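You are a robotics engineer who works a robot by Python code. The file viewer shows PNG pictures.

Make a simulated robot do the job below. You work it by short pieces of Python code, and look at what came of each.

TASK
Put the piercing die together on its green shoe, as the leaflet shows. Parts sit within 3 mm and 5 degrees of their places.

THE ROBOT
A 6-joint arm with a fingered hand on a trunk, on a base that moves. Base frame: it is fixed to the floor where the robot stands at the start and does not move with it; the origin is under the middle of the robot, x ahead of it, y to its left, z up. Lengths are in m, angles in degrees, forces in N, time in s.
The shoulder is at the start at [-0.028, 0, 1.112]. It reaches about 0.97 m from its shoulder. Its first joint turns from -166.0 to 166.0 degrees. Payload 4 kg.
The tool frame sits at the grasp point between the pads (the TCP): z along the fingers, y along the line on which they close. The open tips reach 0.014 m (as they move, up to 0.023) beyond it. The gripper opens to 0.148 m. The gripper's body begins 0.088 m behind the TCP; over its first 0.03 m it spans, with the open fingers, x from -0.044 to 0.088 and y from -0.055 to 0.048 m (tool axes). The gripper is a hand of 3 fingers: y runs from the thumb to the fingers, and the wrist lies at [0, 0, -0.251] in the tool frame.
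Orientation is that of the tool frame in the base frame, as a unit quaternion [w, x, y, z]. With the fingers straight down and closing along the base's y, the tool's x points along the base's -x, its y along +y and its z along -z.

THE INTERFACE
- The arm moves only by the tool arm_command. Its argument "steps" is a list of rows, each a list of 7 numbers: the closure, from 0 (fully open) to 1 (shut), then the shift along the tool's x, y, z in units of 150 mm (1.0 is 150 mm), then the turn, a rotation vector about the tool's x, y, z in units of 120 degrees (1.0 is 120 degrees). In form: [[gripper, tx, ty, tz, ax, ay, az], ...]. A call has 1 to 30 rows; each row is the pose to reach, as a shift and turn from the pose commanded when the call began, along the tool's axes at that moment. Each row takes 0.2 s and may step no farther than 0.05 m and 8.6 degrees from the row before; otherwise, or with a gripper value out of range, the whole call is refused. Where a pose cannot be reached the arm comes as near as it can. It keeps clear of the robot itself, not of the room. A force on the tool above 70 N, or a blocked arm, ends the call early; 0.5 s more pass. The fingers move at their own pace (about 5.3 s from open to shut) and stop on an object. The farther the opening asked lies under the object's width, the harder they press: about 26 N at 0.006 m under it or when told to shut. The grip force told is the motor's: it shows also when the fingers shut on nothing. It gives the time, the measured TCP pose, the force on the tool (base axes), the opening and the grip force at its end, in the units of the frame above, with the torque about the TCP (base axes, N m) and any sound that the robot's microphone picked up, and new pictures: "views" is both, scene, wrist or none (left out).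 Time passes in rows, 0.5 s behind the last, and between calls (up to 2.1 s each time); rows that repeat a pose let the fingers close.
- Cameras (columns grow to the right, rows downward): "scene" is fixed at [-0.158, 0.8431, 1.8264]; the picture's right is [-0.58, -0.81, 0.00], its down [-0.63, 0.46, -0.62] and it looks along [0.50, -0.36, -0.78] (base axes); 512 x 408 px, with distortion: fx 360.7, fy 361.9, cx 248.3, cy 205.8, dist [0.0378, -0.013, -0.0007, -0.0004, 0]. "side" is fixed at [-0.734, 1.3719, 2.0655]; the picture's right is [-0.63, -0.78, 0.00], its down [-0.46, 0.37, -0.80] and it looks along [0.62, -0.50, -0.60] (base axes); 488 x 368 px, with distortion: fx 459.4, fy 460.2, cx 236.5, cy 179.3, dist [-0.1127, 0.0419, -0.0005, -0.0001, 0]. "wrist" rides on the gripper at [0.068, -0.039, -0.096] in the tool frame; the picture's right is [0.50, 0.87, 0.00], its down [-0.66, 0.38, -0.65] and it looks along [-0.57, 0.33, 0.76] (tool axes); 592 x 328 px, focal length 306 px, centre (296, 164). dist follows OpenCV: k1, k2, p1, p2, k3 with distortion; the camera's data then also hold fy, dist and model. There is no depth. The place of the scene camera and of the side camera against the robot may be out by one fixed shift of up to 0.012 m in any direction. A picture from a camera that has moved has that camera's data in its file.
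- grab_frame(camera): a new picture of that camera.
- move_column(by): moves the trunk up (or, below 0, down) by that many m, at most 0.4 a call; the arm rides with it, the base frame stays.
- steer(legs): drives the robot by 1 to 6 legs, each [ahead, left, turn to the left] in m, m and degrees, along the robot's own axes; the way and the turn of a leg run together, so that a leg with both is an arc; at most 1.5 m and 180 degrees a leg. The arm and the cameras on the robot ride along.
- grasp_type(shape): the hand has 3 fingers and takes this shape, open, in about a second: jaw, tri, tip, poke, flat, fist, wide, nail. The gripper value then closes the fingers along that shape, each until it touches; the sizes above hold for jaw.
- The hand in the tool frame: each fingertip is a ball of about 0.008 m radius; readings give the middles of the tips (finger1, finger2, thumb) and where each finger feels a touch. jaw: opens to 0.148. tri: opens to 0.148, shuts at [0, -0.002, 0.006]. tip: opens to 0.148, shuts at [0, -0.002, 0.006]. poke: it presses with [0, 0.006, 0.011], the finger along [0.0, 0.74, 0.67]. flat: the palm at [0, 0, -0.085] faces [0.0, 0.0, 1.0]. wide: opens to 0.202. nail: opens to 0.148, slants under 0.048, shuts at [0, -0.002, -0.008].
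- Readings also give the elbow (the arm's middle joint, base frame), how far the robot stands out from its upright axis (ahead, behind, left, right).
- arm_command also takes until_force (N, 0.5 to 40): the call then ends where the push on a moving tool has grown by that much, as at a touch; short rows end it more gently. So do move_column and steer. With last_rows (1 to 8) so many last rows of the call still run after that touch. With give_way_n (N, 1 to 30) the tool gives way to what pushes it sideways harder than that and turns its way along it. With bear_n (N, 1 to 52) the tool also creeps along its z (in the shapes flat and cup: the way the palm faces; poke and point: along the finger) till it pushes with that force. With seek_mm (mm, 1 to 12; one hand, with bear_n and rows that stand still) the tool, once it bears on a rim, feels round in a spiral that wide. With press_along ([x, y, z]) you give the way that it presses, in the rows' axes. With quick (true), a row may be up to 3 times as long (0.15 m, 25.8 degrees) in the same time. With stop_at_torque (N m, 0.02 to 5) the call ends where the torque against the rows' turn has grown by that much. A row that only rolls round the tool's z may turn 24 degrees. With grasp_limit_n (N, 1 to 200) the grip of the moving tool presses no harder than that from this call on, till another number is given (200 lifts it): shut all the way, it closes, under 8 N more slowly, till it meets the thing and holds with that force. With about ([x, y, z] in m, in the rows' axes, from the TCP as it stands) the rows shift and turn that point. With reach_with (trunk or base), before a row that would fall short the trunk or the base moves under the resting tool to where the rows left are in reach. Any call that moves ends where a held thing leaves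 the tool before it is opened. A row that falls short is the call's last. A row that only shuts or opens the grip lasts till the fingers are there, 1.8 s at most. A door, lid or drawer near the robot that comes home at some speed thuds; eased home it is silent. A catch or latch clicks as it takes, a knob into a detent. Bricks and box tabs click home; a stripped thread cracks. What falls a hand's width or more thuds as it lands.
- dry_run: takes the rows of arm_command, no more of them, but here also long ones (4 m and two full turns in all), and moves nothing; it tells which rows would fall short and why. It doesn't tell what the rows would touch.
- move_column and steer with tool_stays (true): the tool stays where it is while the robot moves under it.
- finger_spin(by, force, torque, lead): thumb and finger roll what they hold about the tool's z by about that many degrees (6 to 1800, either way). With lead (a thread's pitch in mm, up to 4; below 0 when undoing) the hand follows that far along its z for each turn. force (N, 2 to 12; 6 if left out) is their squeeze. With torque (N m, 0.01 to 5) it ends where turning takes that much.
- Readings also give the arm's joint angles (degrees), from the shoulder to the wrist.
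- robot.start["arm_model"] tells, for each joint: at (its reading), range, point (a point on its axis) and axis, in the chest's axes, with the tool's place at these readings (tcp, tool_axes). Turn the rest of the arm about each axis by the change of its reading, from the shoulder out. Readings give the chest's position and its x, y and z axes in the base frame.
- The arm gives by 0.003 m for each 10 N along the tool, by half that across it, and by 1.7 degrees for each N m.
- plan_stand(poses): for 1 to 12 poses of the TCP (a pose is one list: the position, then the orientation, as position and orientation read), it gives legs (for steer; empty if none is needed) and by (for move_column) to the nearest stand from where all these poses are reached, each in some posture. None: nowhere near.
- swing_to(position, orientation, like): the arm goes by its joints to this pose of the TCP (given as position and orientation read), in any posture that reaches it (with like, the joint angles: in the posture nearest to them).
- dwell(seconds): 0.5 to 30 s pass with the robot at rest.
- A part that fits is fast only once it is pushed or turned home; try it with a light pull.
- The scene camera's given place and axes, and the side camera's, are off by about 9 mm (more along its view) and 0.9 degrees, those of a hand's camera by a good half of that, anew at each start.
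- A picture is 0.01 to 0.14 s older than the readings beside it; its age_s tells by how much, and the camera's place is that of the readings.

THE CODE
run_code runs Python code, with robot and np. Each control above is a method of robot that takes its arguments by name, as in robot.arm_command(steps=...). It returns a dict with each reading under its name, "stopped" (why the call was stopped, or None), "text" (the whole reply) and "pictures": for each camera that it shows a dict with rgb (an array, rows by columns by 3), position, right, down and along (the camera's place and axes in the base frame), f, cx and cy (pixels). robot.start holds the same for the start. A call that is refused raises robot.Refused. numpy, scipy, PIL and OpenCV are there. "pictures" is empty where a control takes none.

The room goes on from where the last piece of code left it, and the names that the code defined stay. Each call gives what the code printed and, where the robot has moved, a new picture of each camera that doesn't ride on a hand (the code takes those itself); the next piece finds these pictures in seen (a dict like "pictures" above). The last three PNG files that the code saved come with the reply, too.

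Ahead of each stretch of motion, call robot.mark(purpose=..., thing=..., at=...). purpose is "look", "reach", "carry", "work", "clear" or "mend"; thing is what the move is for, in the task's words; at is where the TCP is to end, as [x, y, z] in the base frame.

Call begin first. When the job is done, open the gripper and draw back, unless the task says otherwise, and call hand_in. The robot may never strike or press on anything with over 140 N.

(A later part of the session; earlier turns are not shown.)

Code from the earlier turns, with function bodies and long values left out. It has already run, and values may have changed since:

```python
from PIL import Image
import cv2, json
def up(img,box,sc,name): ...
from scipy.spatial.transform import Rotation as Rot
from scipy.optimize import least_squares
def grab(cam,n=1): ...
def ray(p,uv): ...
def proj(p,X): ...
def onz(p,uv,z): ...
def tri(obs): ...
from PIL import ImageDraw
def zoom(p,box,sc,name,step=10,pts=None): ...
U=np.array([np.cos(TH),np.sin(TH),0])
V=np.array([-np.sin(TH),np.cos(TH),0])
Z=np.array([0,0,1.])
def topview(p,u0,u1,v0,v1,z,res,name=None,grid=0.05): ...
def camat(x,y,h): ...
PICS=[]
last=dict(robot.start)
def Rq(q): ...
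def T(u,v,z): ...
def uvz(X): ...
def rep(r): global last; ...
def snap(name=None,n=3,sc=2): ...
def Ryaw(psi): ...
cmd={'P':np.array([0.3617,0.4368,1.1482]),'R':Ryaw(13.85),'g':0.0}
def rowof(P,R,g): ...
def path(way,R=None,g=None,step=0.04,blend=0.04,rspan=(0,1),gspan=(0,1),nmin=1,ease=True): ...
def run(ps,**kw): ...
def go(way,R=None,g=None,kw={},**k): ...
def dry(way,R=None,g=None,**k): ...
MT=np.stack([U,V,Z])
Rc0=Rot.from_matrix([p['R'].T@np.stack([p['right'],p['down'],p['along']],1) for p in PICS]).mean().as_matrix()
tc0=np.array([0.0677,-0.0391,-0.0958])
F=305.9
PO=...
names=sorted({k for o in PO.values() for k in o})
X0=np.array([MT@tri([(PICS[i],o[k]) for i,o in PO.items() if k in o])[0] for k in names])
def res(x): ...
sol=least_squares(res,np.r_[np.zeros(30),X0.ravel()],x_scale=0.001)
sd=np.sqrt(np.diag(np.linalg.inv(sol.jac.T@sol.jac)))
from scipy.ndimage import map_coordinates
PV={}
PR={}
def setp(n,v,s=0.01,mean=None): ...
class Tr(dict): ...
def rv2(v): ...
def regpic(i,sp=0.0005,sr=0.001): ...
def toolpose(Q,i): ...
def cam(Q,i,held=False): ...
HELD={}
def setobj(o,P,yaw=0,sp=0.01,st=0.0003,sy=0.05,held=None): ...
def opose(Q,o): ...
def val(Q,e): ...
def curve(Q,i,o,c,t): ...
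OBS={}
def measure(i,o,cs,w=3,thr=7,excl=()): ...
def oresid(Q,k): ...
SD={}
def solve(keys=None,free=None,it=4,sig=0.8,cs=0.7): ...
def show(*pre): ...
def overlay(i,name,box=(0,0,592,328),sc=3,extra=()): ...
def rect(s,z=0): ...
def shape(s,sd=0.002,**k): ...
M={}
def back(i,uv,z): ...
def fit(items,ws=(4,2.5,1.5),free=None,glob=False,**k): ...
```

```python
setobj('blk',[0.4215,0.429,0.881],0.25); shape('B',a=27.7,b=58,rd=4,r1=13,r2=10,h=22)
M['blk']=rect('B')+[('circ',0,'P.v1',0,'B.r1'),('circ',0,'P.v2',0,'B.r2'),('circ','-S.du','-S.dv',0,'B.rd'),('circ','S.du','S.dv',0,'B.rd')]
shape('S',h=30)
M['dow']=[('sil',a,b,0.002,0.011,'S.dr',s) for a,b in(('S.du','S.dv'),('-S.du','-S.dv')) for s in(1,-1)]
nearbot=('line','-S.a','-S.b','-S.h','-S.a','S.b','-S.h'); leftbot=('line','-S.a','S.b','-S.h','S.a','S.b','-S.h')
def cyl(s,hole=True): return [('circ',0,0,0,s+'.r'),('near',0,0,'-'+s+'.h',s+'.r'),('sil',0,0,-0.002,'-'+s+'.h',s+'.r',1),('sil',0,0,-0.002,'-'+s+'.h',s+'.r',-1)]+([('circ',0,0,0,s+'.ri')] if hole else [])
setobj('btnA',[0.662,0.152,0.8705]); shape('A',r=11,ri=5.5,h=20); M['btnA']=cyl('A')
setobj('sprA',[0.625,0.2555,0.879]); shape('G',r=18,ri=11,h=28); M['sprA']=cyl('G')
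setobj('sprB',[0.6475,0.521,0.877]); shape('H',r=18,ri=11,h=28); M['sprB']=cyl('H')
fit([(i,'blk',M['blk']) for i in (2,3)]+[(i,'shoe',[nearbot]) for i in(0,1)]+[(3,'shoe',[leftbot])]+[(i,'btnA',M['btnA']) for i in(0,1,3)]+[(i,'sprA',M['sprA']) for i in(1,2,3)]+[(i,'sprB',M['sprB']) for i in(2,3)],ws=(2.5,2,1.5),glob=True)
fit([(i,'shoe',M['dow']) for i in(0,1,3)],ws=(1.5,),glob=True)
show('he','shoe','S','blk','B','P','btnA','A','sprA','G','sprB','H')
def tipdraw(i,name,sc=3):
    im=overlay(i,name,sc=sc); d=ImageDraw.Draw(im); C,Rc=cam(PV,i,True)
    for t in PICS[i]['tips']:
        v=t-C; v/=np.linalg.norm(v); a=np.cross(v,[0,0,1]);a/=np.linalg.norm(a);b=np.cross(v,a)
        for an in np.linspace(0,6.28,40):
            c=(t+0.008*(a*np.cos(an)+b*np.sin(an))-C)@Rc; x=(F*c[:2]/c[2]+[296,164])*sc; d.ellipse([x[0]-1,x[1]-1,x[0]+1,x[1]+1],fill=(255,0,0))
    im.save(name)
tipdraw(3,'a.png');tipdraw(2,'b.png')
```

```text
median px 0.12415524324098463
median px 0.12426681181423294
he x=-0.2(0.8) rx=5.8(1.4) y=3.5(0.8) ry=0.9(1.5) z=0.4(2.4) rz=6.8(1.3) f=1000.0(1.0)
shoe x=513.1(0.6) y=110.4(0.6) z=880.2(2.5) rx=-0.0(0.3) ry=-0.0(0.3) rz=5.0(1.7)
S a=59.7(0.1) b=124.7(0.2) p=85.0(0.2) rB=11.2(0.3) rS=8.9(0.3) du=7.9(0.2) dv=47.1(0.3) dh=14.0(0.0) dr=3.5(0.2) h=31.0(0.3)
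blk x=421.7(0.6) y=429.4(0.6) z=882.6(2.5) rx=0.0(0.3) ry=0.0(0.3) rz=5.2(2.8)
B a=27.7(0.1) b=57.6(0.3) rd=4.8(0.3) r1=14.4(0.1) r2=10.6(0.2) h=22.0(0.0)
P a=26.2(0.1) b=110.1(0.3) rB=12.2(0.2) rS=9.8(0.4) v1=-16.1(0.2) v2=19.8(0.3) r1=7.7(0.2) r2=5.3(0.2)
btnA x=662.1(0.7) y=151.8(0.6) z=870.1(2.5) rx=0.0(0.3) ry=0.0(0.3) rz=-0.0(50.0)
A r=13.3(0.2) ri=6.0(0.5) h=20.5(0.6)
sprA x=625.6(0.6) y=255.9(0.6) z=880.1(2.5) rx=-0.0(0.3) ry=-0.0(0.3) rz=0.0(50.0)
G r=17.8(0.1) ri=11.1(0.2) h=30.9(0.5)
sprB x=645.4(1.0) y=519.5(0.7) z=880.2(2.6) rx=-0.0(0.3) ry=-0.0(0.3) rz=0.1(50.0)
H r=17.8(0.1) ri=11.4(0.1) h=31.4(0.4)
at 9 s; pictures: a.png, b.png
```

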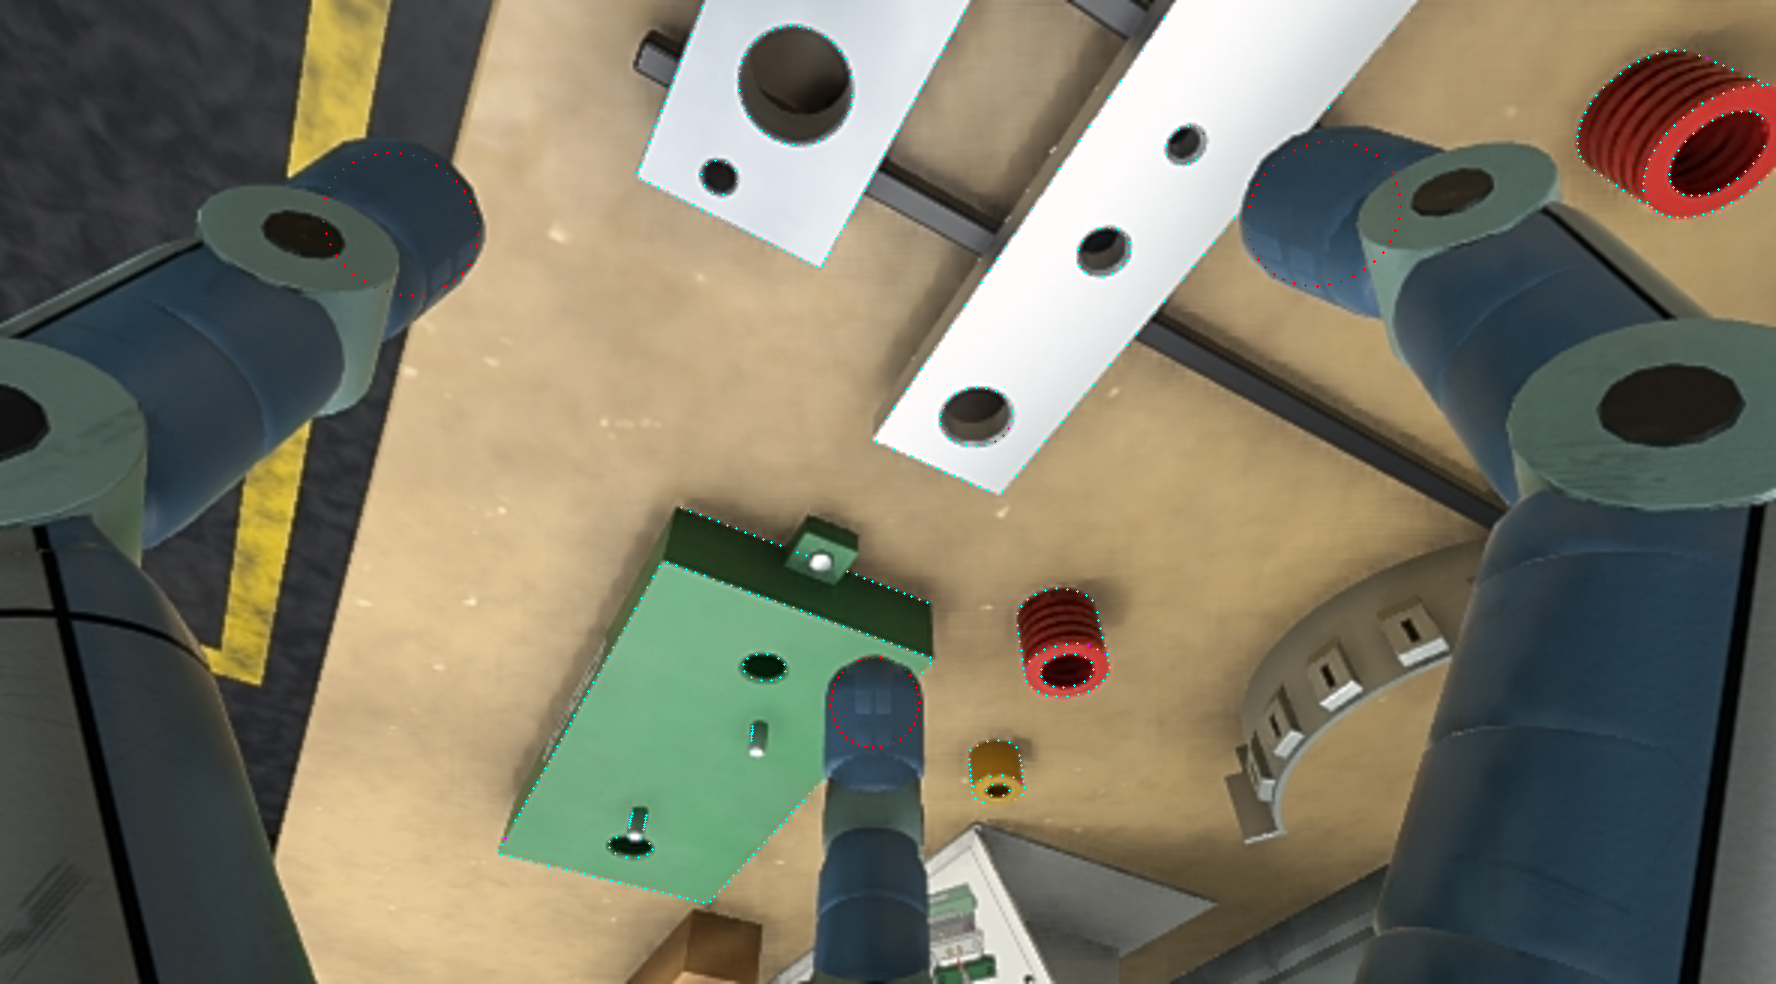

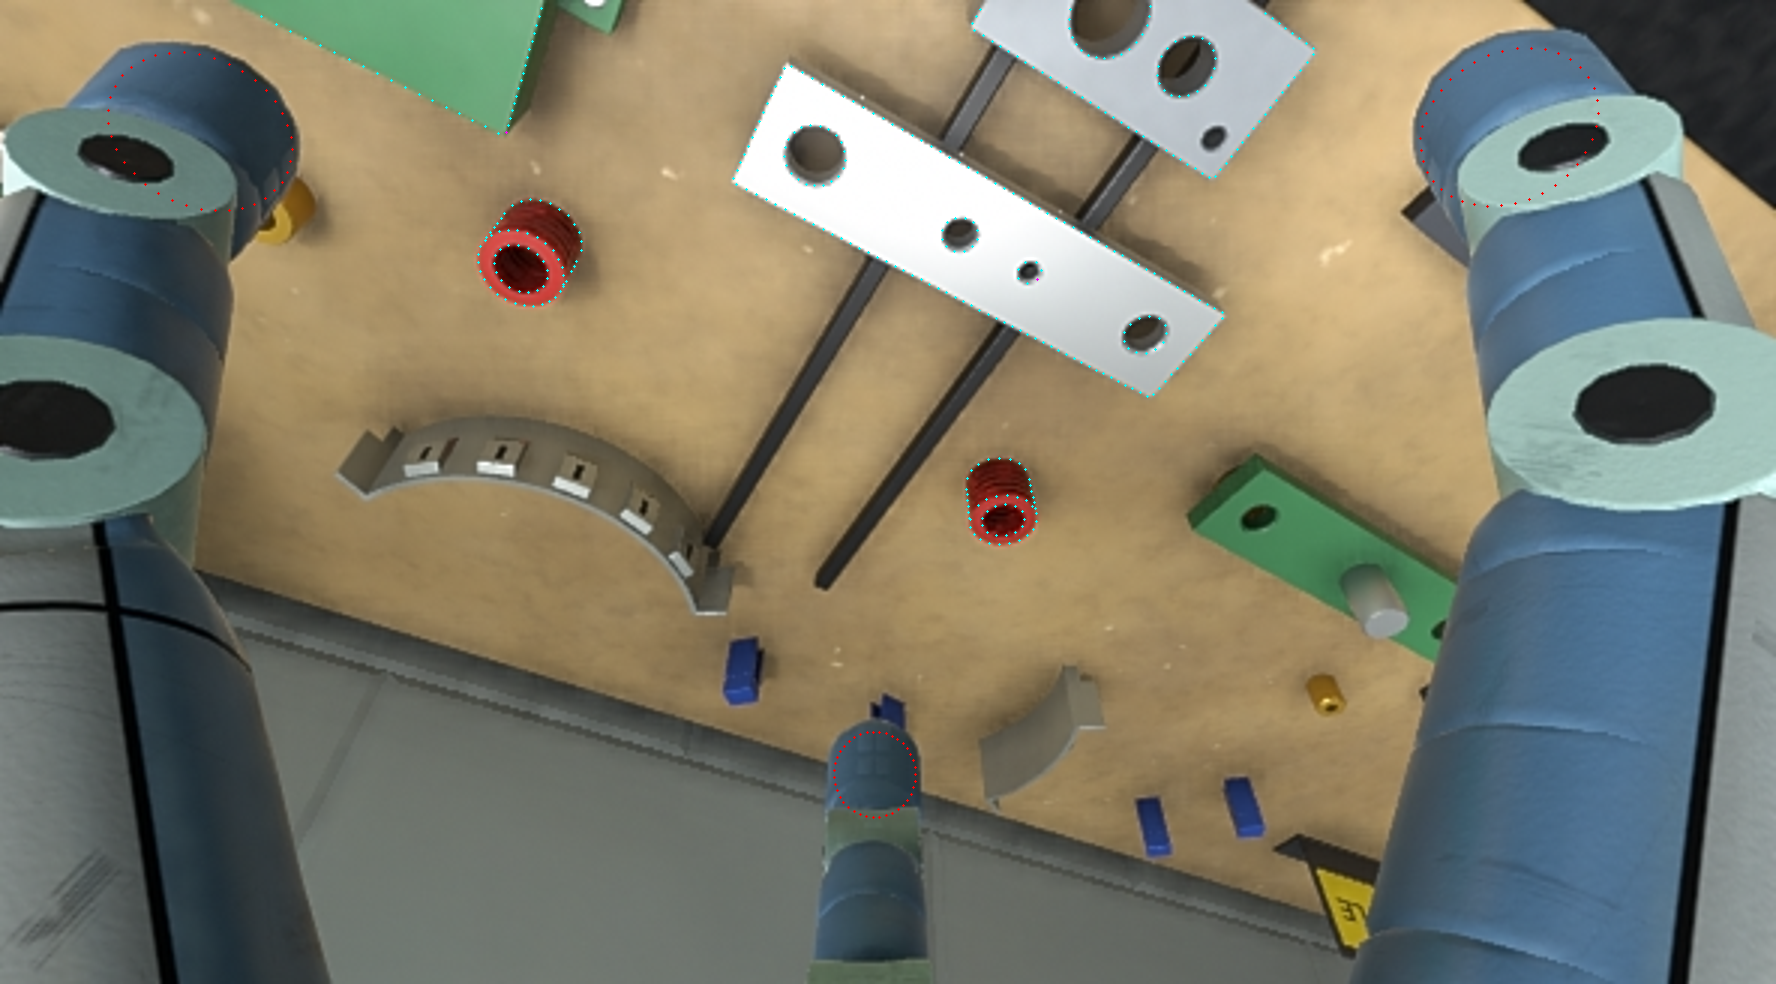

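```python
def gofgap(gap): return float(np.clip((0.150-gap)/0.149,0,1))
PSI=-76+np.degrees(PV['shoe.rz'])
go([T(0.4338,0.4294,0.93),T(0.4336,0.4294,0.878)],Ryaw(PSI),0.32,step=0.03)
def snap2(name=None,usecmd=True,sp=0.0004,**k):
    p=grab('wrist',3); p['P']=np.array(last['position']); p['R']=Rq(last['orientation']); p['tips']=np.array(last['fingertips']); p['cmd']=dict(cmd); PICS.append(p)
    i=len(PICS)-1; regpic(i)
    if name: zoom(p,(0,0,592,328),2,name,step=20)
    print('pic',i); return i
i=snap2()
fit([(i,'blk',M['blk']),(i,'pp',M['pp'])],ws=(4,2,1.5),glob=True)
show('he','blk','B','S',f'c{i}')
tipdraw(i,'a.png')
```

```text
time_s: 11.1 | position: [0.3174, 0.5212, 0.8775] | orientation: [0.001, 0.616, 0.788, 0.001] | wrist_force: [-0.5, -0.1, -0.4] | ft_torque: [0.01, 0.02, -0.01] | finger_gap: 0.1024 | grasp_force: 0.1 | shape: jaw | fingertips: [[0.0509, 0.0291, 0.0061], [-0.0497, 0.0286, 0.0062], [-0.0009, -0.0582, 0.0066]] | joint angles: [7.1, 14.1, 0.0, 138.9, 3.1, 18.7, -10.1] | joints allow a turn about the tool's z of: [180.0, -160.0] | robot x, y, heading: [0.0209, 0.4865, 13.9] | chest position: [-0.0357, 0.4749, 1.1164]
   uvz [0.4341 0.4289 0.8775] stopped None
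   rows 7 meas-cmd mm [ 0.4616 -0.4679 -0.5   ] rot [-0.0193 -0.1609 -0.3158] F uvz [-0.5093  0.0239 -0.4   ]
pic 4
median px 0.1396384988625669
he x=0.2(0.6) rx=4.5(1.1) y=2.5(0.7) ry=0.9(1.4) z=0.2(2.4) rz=6.8(1.2) f=1000.5(0.9)
blk x=422.0(0.5) y=429.2(0.5) z=881.6(2.5) rx=0.0(0.3) ry=-0.0(0.3) rz=6.4(1.9)
B a=27.7(0.1) b=57.7(0.2) rd=5.1(0.1) r1=14.6(0.1) r2=11.0(0.1) h=22.0(0.0)
S a=59.8(0.1) b=124.8(0.2) p=85.2(0.2) rB=11.2(0.3) rS=9.0(0.3) du=8.0(0.1) dv=47.2(0.2) dh=14.0(0.0) dr=3.6(0.2) h=31.0(0.3)
c4 x=-0.8(0.4) rx=-0.4(0.9) y=0.1(0.4) ry=-0.0(0.9) z=0.6(0.4) rz=-0.2(0.8)
at 11 s; pictures: scene, side, a.png
```

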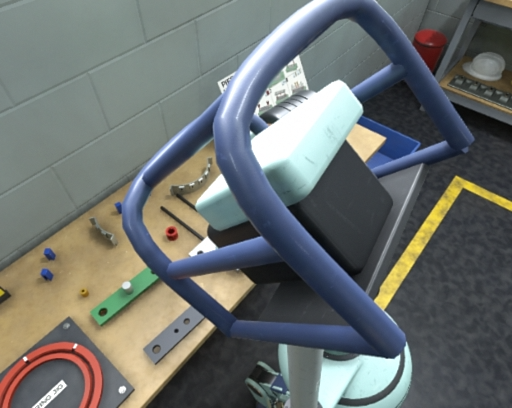

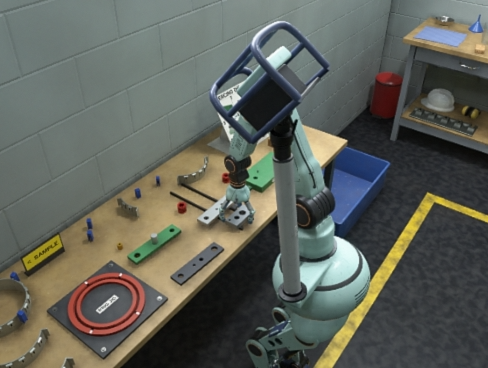

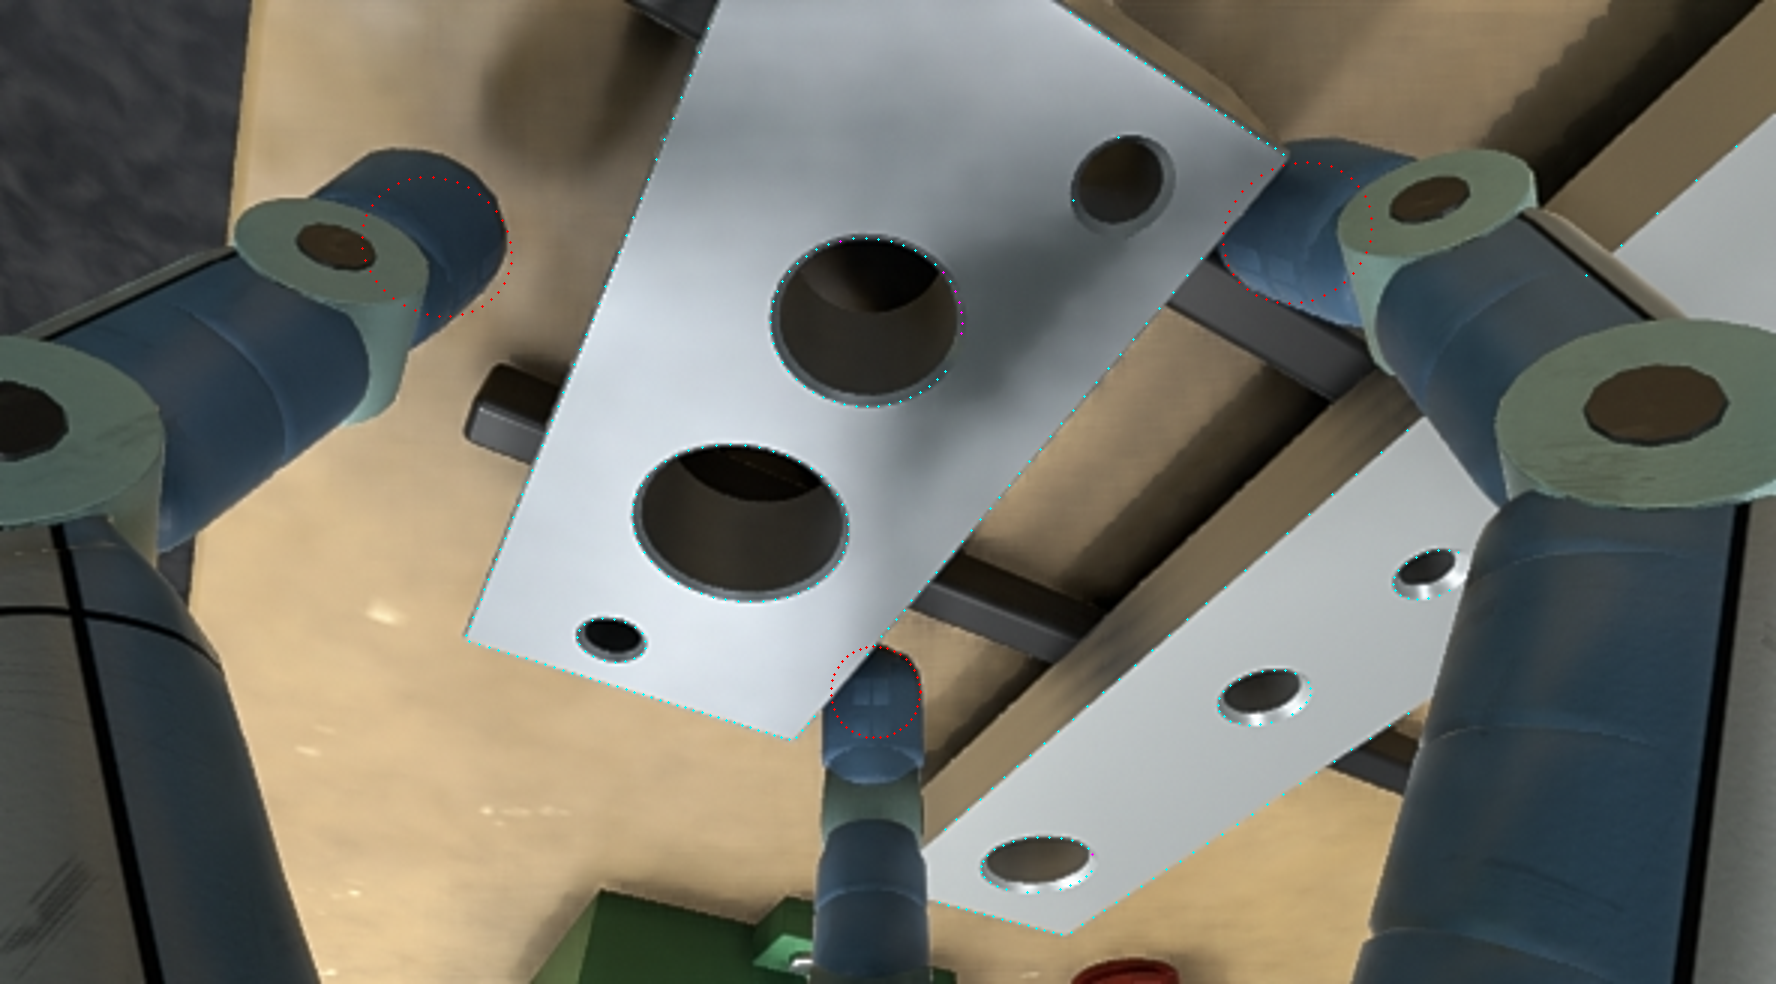

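```python
def grip(g,n=1,**kw): return run([(cmd['P'],cmd['R'],g)]*n,**kw)
grip(0.55,2)
i=snap2('a.png')
```

```text
time_s: 12.8 | position: [0.3166, 0.5225, 0.8787] | orientation: [0.001, 0.615, 0.789, 0.001] | wrist_force: [1.9, 0.3, 0.4] | mean force: [1.28, 0.55, 0.07] | ft_torque: [0.05, -0.02, 0.01] | finger_gap: 0.0678 | grasp_force: 3.7 | shape: jaw | fingertips: [[0.0313, 0.0201, 0.0046], [-0.0301, 0.0212, 0.0046], [0.0, -0.0471, 0.0058]] | touch: [[0.0311, 0.0157, 0.0052], [-0.0303, 0.0149, 0.0049], [0.0, -0.0412, 0.0063]] | joint angles: [7.0, 14.1, 0.0, 138.8, 3.2, 18.6, -10.1] | joints allow a turn about the tool's z of: [180.0, -160.0] | robot x, y, heading: [0.0209, 0.4865, 13.9] | chest position: [-0.0354, 0.475, 1.1164]
   uvz [0.4336 0.4304 0.8787] stopped None
   rows 2 meas-cmd mm [-0.0002  0.987   0.7   ] rot [-0.0193 -0.1608 -0.155 ] F uvz [ 1.9161 -0.1686  0.4   ]
pic 5
at 13 s; pictures: scene, side, a.png
```

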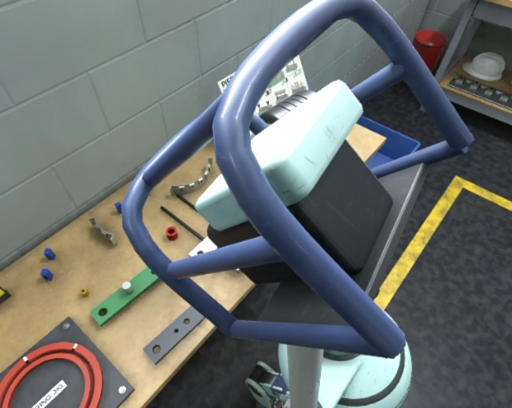

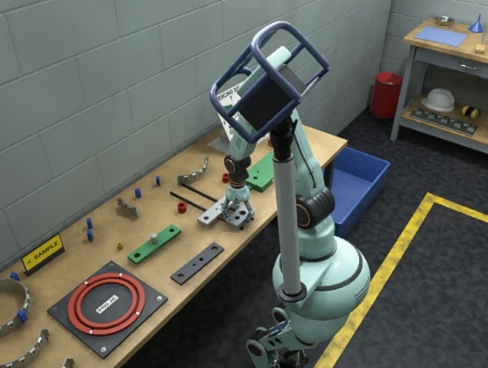

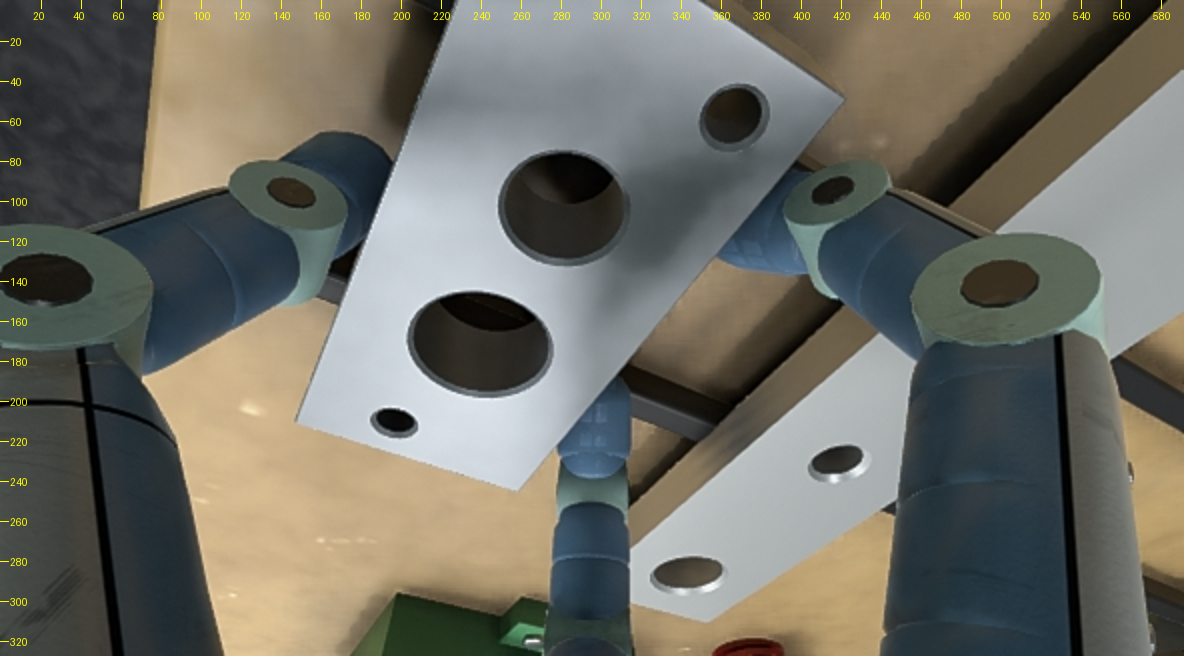

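```python
grip(0.62,2)
i=snap2('a.png')
```

```text
time_s: 13.9 | position: [0.3164, 0.5217, 0.8777] | orientation: [-0.001, 0.616, 0.788, 0.0] | wrist_force: [2.1, 0.4, 0.5] | mean force: [1.68, 0.62, 0.21] | ft_torque: [-0.03, 0.05, 0.0] | finger_gap: 0.064 | grasp_force: 26.1 | shape: jaw | fingertips: [[0.0233, 0.0191, 0.003], [-0.022, 0.0192, 0.0028], [0.0005, -0.0467, 0.0061]] | touch: [[0.0229, 0.0135, 0.0036], [-0.022, 0.0146, 0.003], [0.0006, -0.0424, 0.0057]] | joint angles: [7.0, 14.3, 0.0, 138.8, 3.1, 18.7, -10.0] | joints allow a turn about the tool's z of: [180.0, -160.0] | robot x, y, heading: [0.0209, 0.4865, 13.9] | chest position: [-0.0354, 0.475, 1.1164]
   uvz [0.4332 0.4297 0.8777] stopped None
   rows 2 meas-cmd mm [-0.3878  0.2592 -0.3   ] rot [ 0.0901  0.0708 -0.3158] F uvz [ 2.1344 -0.1199  0.5   ]
pic 6
at 14 s; pictures: scene, side, a.png
```

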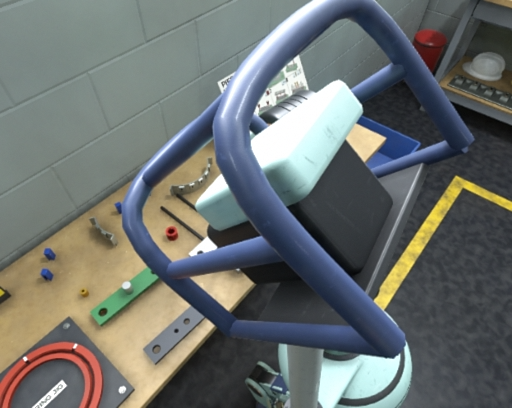

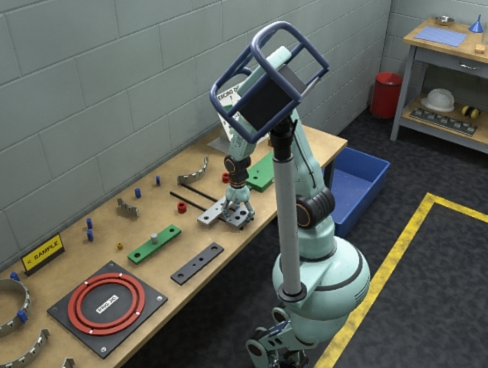

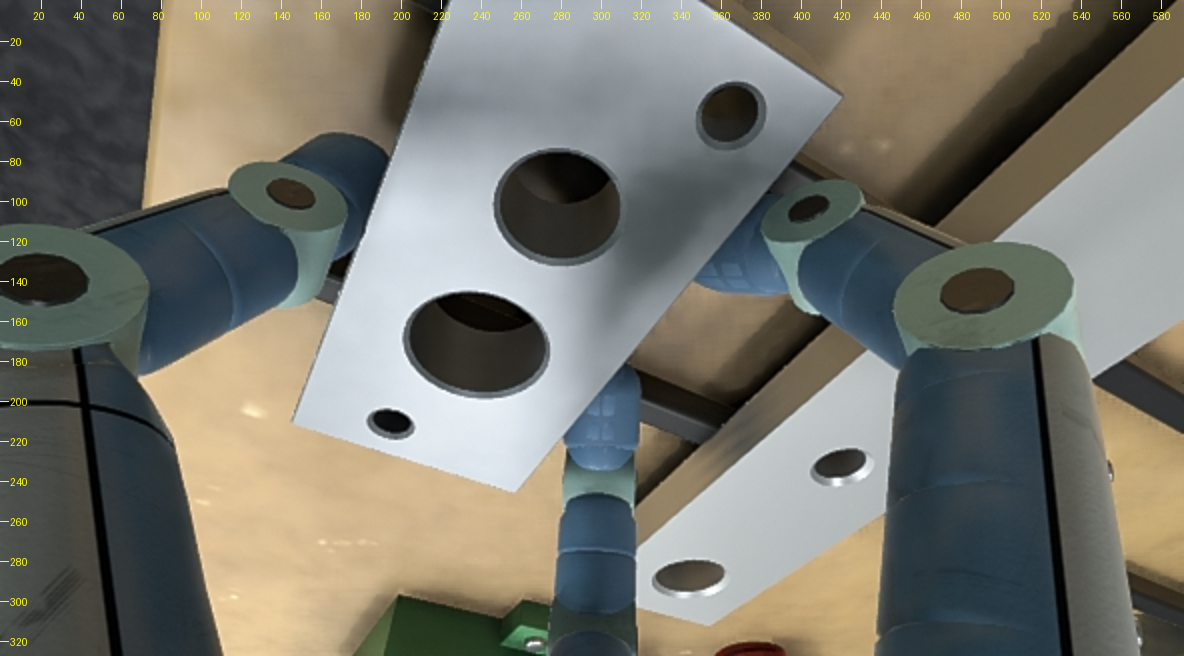

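```python
dw=[('circ',a,b,z,0.0035) for a,b in(('S.du','S.dv'),('-S.du','-S.dv')) for z in (0,0.018)]
ims=[]
for i in (0,1,3):
    for a,b in(('S.du','S.dv'),('-S.du','-S.dv')):
        x=curve(PV,i,'shoe',('circ',a,b,0.008,0),np.zeros(1))[0].round().astype(int)
        ims.append(overlay(i,'t.png',(x[0]-13,x[1]-13,x[0]+13,x[1]+13),16,extra=[('shoe',dw)]))
def sheet(ims,nc,name):
    w,h=ims[0].size; s=Image.new('RGB',(w*nc,h*((len(ims)+nc-1)//nc)))
    for k,m in enumerate(ims): s.paste(m,((k%nc)*w,(k//nc)*h))
    s.save(name)
import os; os.remove('t.png')
sheet([ims[k] for k in (0,2,4,1,3,5)],3,'a.png')
```

```text
at 14 s; pictures: a.png
```

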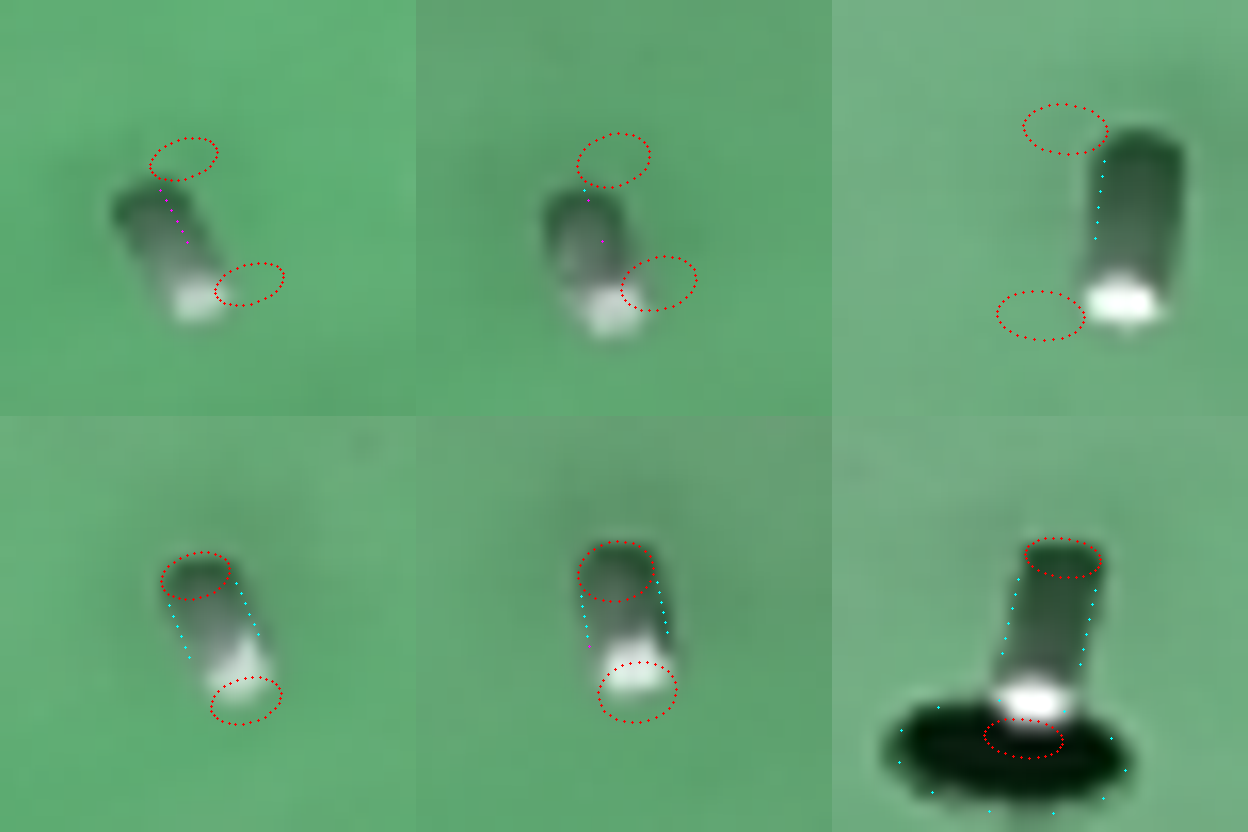

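```python
for k in list(OBS):
    if k[2][0] in('circ','sil') and k[2][1]=='S.du': del OBS[k]
shape('S',du2=14,dv2=47); shape('B',du2=14,dv2=47)
M['dow']=[('sil',a,b,0.002,0.011,'S.dr',s) for a,b in(('S.du2','S.dv2'),('-S.du','-S.dv')) for s in(1,-1)]
M['blk'][-1]=('circ','B.du2','B.dv2',0,'B.rd')
fit([(i,'blk',M['blk']) for i in (2,3,4)]+[(i,'shoe',M['dow']) for i in(0,1,3)],ws=(2,1.5),glob=True)
show('S','B','shoe','blk','he')
def overlay(i,name=None,box=(0,0,592,328),sc=3,extra=()):
    im=Image.fromarray(PICS[i]['rgb']).crop(box); im=im.resize((im.width*sc,im.height*sc),Image.BICUBIC); d=ImageDraw.Draw(im)
    for k in OBS:
        if k[0]==i:
            for x,r in zip((curve(PV,*k,OBS[k][0])-box[:2]+.5)*sc,oresid(PV,k)): d.ellipse([x[0]-1,x[1]-1,x[0]+1,x[1]+1],fill=(0,255,255) if abs(r)<1 else (255,0,255))
    for o,cs in extra:
        for c in cs:
            for x in (curve(PV,i,o,c,np.linspace(0,1,30))-box[:2]+.5)*sc:
                if abs(x).max()<1e4: d.ellipse([x[0]-1,x[1]-1,x[0]+1,x[1]+1],fill=(255,0,0))
    if name: im.save(name)
    return im
def take(o,h,i,st=0.05):
    P,R=toolpose(PV,i); Po,Ro=opose(PV,o); setobj(h,R.T@(Po-P),0,st=st,held=R.T@Ro)
def reheld(h,h2,st=0.05):
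    P,R=opose(PV,h); setobj(h2,P,0,st=st,held=R)
def only(*pre): return lambda n:n.split('.')[0] in pre
def world(h,i):
    P,R=toolpose(PV,i); Po,Ro=opose(PV,h); return P+R@Po,R@Ro
def rel(h,i,o='shoe'):
    P,R=world(h,i); Ps,Rs=opose(PV,o); a=Rs.T@(P-Ps); b=Rot.from_matrix(Rs.T@R).as_rotvec(degrees=True); print(h,'rel',o,'mm',a*1000,'deg',b); return a,b
take('blk','hb0',4)
fit([(6,'hb0',M['blk'])],ws=(8,4,2,1.5),free=only('hb0')); show('hb0'); rel('hb0',6,'blk')
overlay(6,'a.png',(120,0,450,260),4,extra=[('hb0',[('far',0,'P.v2',-0.020,0.010),('far',0,'P.v2',-0.024,0.010)])])
```

```text
median px 0.13651614433406883
S a=59.8(0.1) b=124.8(0.2) p=85.2(0.2) rB=11.2(0.3) rS=9.0(0.3) du=8.2(0.1) dv=47.2(0.2) dh=14.0(0.0) dr=3.9(0.2) h=31.0(0.3) du2=15.0(0.3) dv2=47.1(0.4)
B a=27.7(0.1) b=57.7(0.2) rd=5.0(0.1) r1=14.6(0.1) r2=11.0(0.1) h=22.0(0.0) du2=14.0(0.1) dv2=47.0(0.2)
shoe x=513.5(0.5) y=109.9(0.5) z=880.0(2.5) rx=-0.0(0.3) ry=-0.0(0.3) rz=4.7(1.7)
blk x=422.0(0.5) y=429.2(0.5) z=881.7(2.5) rx=0.0(0.3) ry=-0.0(0.3) rz=6.3(1.9)
he x=0.2(0.6) rx=4.4(1.1) y=2.5(0.7) ry=1.1(1.4) z=0.2(2.4) rz=6.9(1.2) f=1000.5(0.9)
median px 0.1892424491884852
hb0 x=0.0(0.0) y=-14.9(0.0) z=-4.5(0.1) rx=2.2(1.5) ry=-4.4(3.6) rz=-1.6(1.0)
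hb0 rel blk mm [-3.6379  0.5638  0.5064] deg [ 0.2581 -0.0156 -0.0768]
at 14 s; pictures: a.png
```

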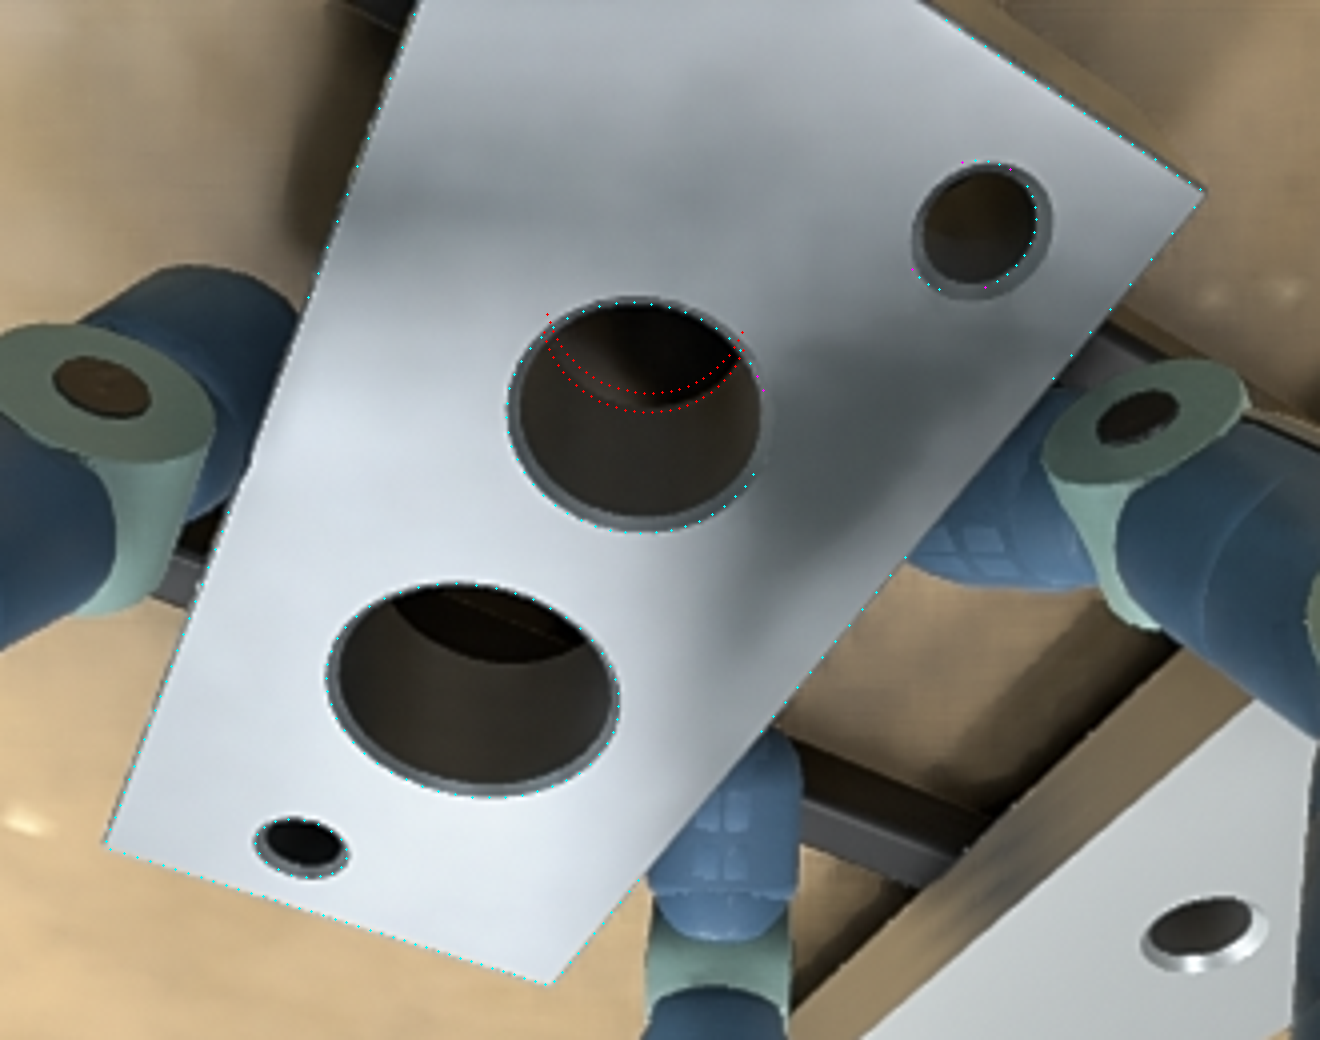

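```python
shape('B',du2=15,dv2=47); PV['B.rd']=0.0053
fit([(i,'blk',M['blk']) for i in (2,3,4)]+[(6,'hb0',M['blk'])],ws=(1.5,1.5),glob=True); show('B','S')
def target(h,loc,o='shoe',yaw=0,level=True):
    """tool pose (base frame) that puts held frame h at loc in frame o"""
    Ps,Rs=opose(PV,o); Po,Ro=opose(PV,h); R=Rs@rv2([0,0,np.radians(yaw)])@Ro.T
    return MT.T@(Ps+Rs@np.array(loc)-R@Po),MT.T@R
P,R=target('hb0',[0,0,0.022]); print(uvz(P))
robot.mark(purpose='carry',thing='die block',at=list(P))
go([cmd['P']+0.07*Z,P+0.055*Z,P+0.028*Z],Ryaw(PSI),step=0.04)
i=snap2(); reheld('hb0','hb1')
fit([(i,'hb1',M['blk'])],ws=(8,4,2,1.5),free=only('hb1')); show('hb1'); rel('hb1',i)
overlay(i,'a.png',extra=[('shoe',M['shoe']+M['dow'])])
```

```text
median px 0.13837088444190462
B a=27.6(0.1) b=57.7(0.2) rd=5.3(0.0) r1=14.6(0.1) r2=11.0(0.0) h=22.0(0.0) du2=15.1(0.1) dv2=47.1(0.1)
S a=59.8(0.1) b=124.8(0.2) p=85.2(0.2) rB=11.2(0.3) rS=9.0(0.3) du=8.1(0.1) dv=47.2(0.2) dh=14.0(0.0) dr=3.9(0.2) h=31.0(0.3) du2=15.0(0.3) dv2=47.0(0.4)
[0.5283 0.1098 0.8976]
time_s: 17.2 | position: [0.4856, 0.2368, 0.9249] | orientation: [0.002, 0.615, 0.788, 0.002] | wrist_force: [-0.7, 0.7, -8.6] | ft_torque: [0.01, -0.14, 0.02] | finger_gap: 0.0646 | grasp_force: 25.7 | shape: jaw | fingertips: [[0.0236, 0.0169, 0.0038], [-0.0227, 0.0168, 0.0046], [0.0004, -0.049, 0.0052]] | touch: [[0.0244, 0.0123, 0.0044], [-0.0231, 0.0111, 0.0036], [-0.0006, -0.0434, 0.0054]] | joint angles: [41.5, 33.0, 0.0, 92.6, 7.7, 48.1, -46.5] | joints allow a turn about the tool's z of: [220.0, -120.0] | robot x, y, heading: [0.0209, 0.4865, 13.9] | chest position: [-0.0352, 0.4747, 1.1164]
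   uvz [0.5285 0.1123 0.9249] stopped None
   rows 14 meas-cmd mm [ 0.1127  2.4993 -0.6796] rot [-0.0387 -0.3219 -0.2255] F uvz [-0.5099  0.8486 -8.6   ]
pic 7
median px 0.1516904133861903
hb1 x=-0.1(0.0) y=-17.2(0.0) z=-3.6(0.1) rx=-1.2(1.5) ry=0.1(3.6) rz=-5.9(0.9)
hb1 rel shoe mm [-2.287   2.321  48.2989] deg [ 0.1288 -0.4203 -0.2131]
at 17 s; pictures: scene, side, a.png
```

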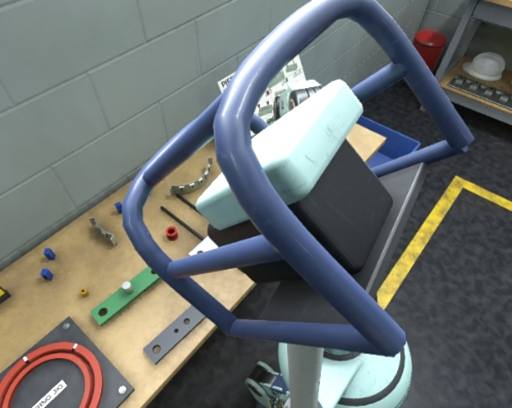

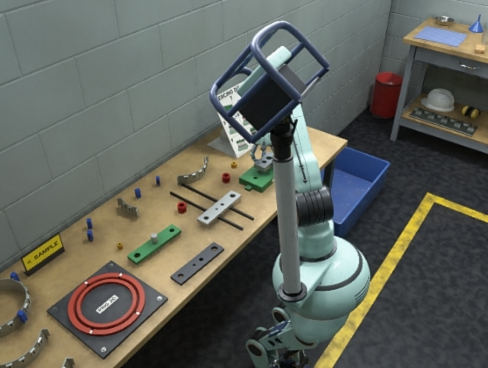

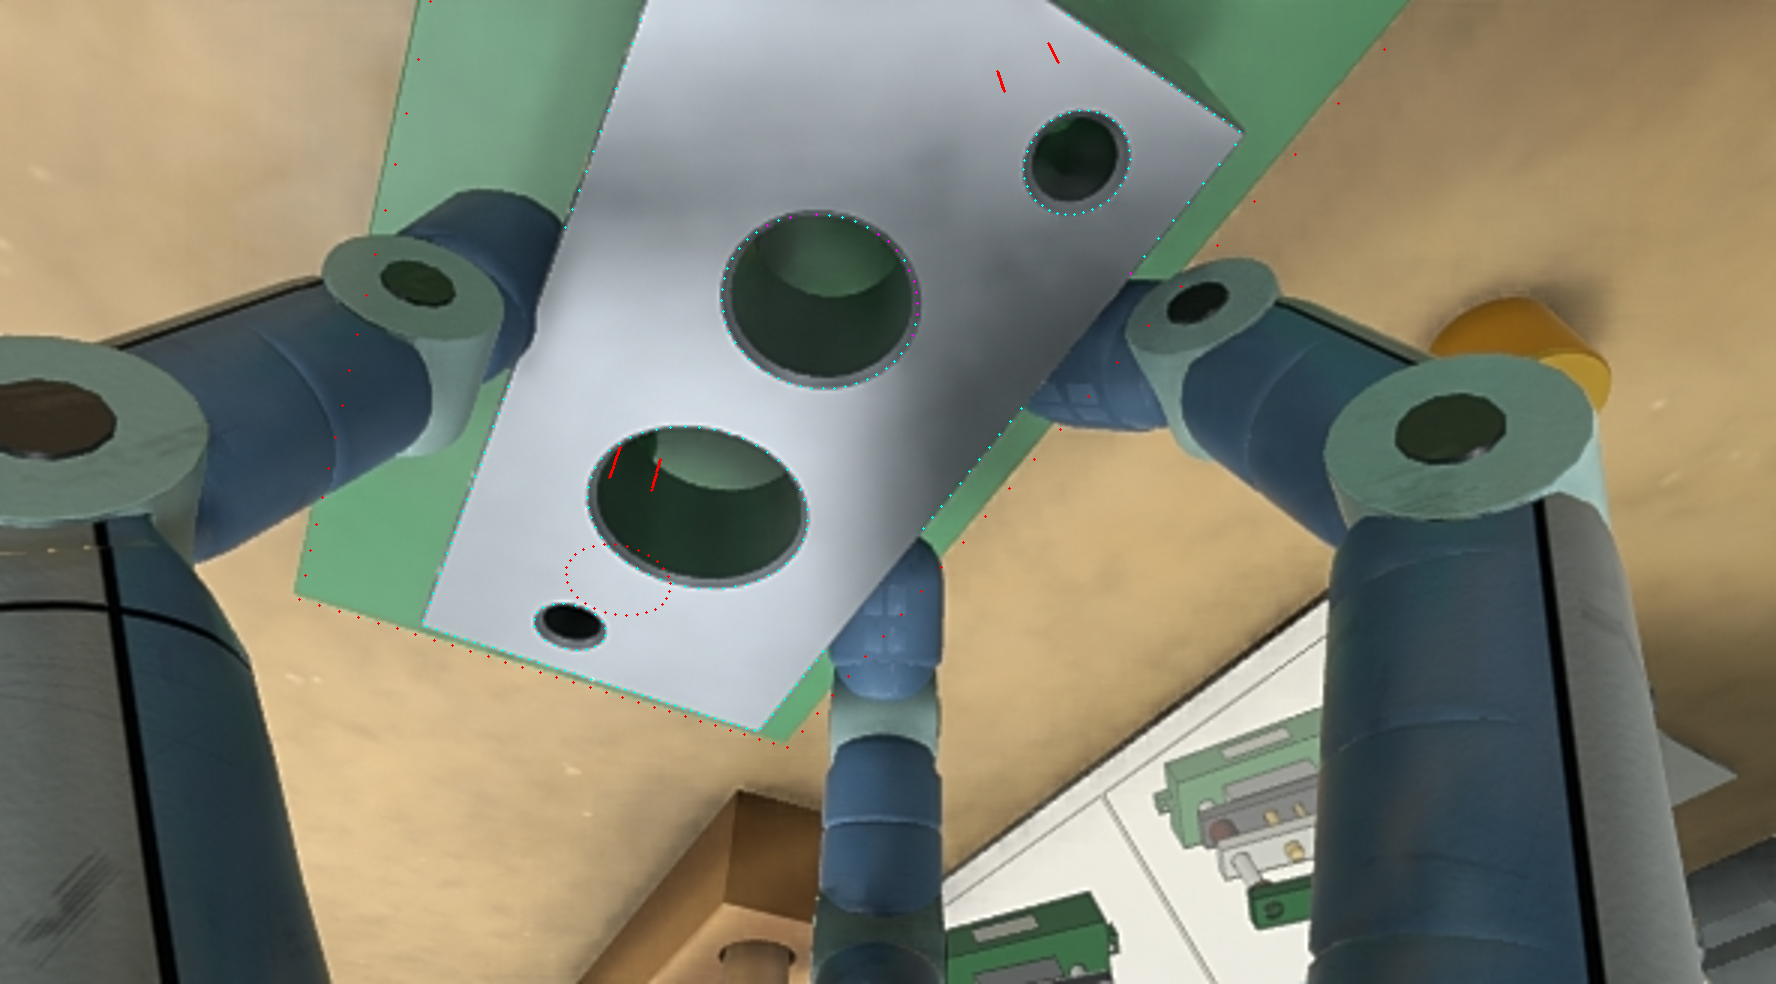

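```python
def loosen(i,sp=0.001,sr=0.0015):
    for k in 'xyz': PR[f'c{i}.{k}']=(0,sp); PR[f'c{i}.r{k}']=(0,sr)
for j in range(len(PICS)): loosen(j,0.0007,0.0012)
loosen(7,0.0015,0.002)
fit([(7,'shoe',rect('S'))],ws=(5,3,1.5),glob=True)
show('he','shoe','c7','hb1'); rel('hb1',7)
print(uvz(PICS[7]['position']-PICS[7]['R']@tc0),uvz(cmd['P']),toolpose(PV,7)[0])
for j in range(8): print(j,(uvz(PICS[j]['position']-PICS[j]['R']@tc0)-toolpose(PV,j)[0])*1000,(PICS[j]['Pt']-toolpose(PV,j)[0])*1000)
overlay(7,'a.png',extra=[('shoe',M['dow'])])
```

```text
median px 0.137891501954407
he x=-0.2(0.8) rx=4.3(1.1) y=3.1(0.8) ry=0.6(1.5) z=0.4(2.3) rz=6.4(1.5) f=1000.1(0.9)
shoe x=513.7(0.6) y=110.2(0.6) z=880.2(2.3) rx=-0.0(0.3) ry=-0.0(0.3) rz=5.2(1.9)
c7 x=1.5(0.7) rx=-0.2(1.7) y=-2.3(0.8) ry=0.5(1.9) z=0.3(0.6) rz=-0.5(1.4)
hb1 x=-0.3(0.7) y=-16.7(0.7) z=-3.7(2.3) rx=-1.1(2.0) ry=1.1(3.8) rz=-6.1(2.0)
hb1 rel shoe mm [-0.4742 -0.5543 48.5681] deg [ 0.121  -0.3347 -0.2812]
[0.53   0.1097 0.9256] [0.5283 0.1098 0.9256] [0.53   0.11   0.9252]
0 [-0.57   -1.2018 -1.139 ] [-0.2797 -0.0374  0.161 ]
1 [-0.1968 -1.241   0.1566] [0.3416 0.0011 0.0566]
2 [ 1.836  -1.5512  1.5315] [ 0.004  -0.0653  0.2315]
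3 [ 1.3061 -1.2598  0.3494] [-0.7245 -0.1584  0.4944]
4 [-0.4818 -0.2265  0.1698] [ 0.9996 -0.2593 -0.8637]
5 [ 0.7469 -1.602  -0.0664] [0. 0. 0.]
6 [-0.0732 -0.0245 -0.1546] [0. 0. 0.]
7 [-0.0026 -0.2484  0.3977] [-1.5419  2.3075 -0.2703]
at 17 s; pictures: a.png
```

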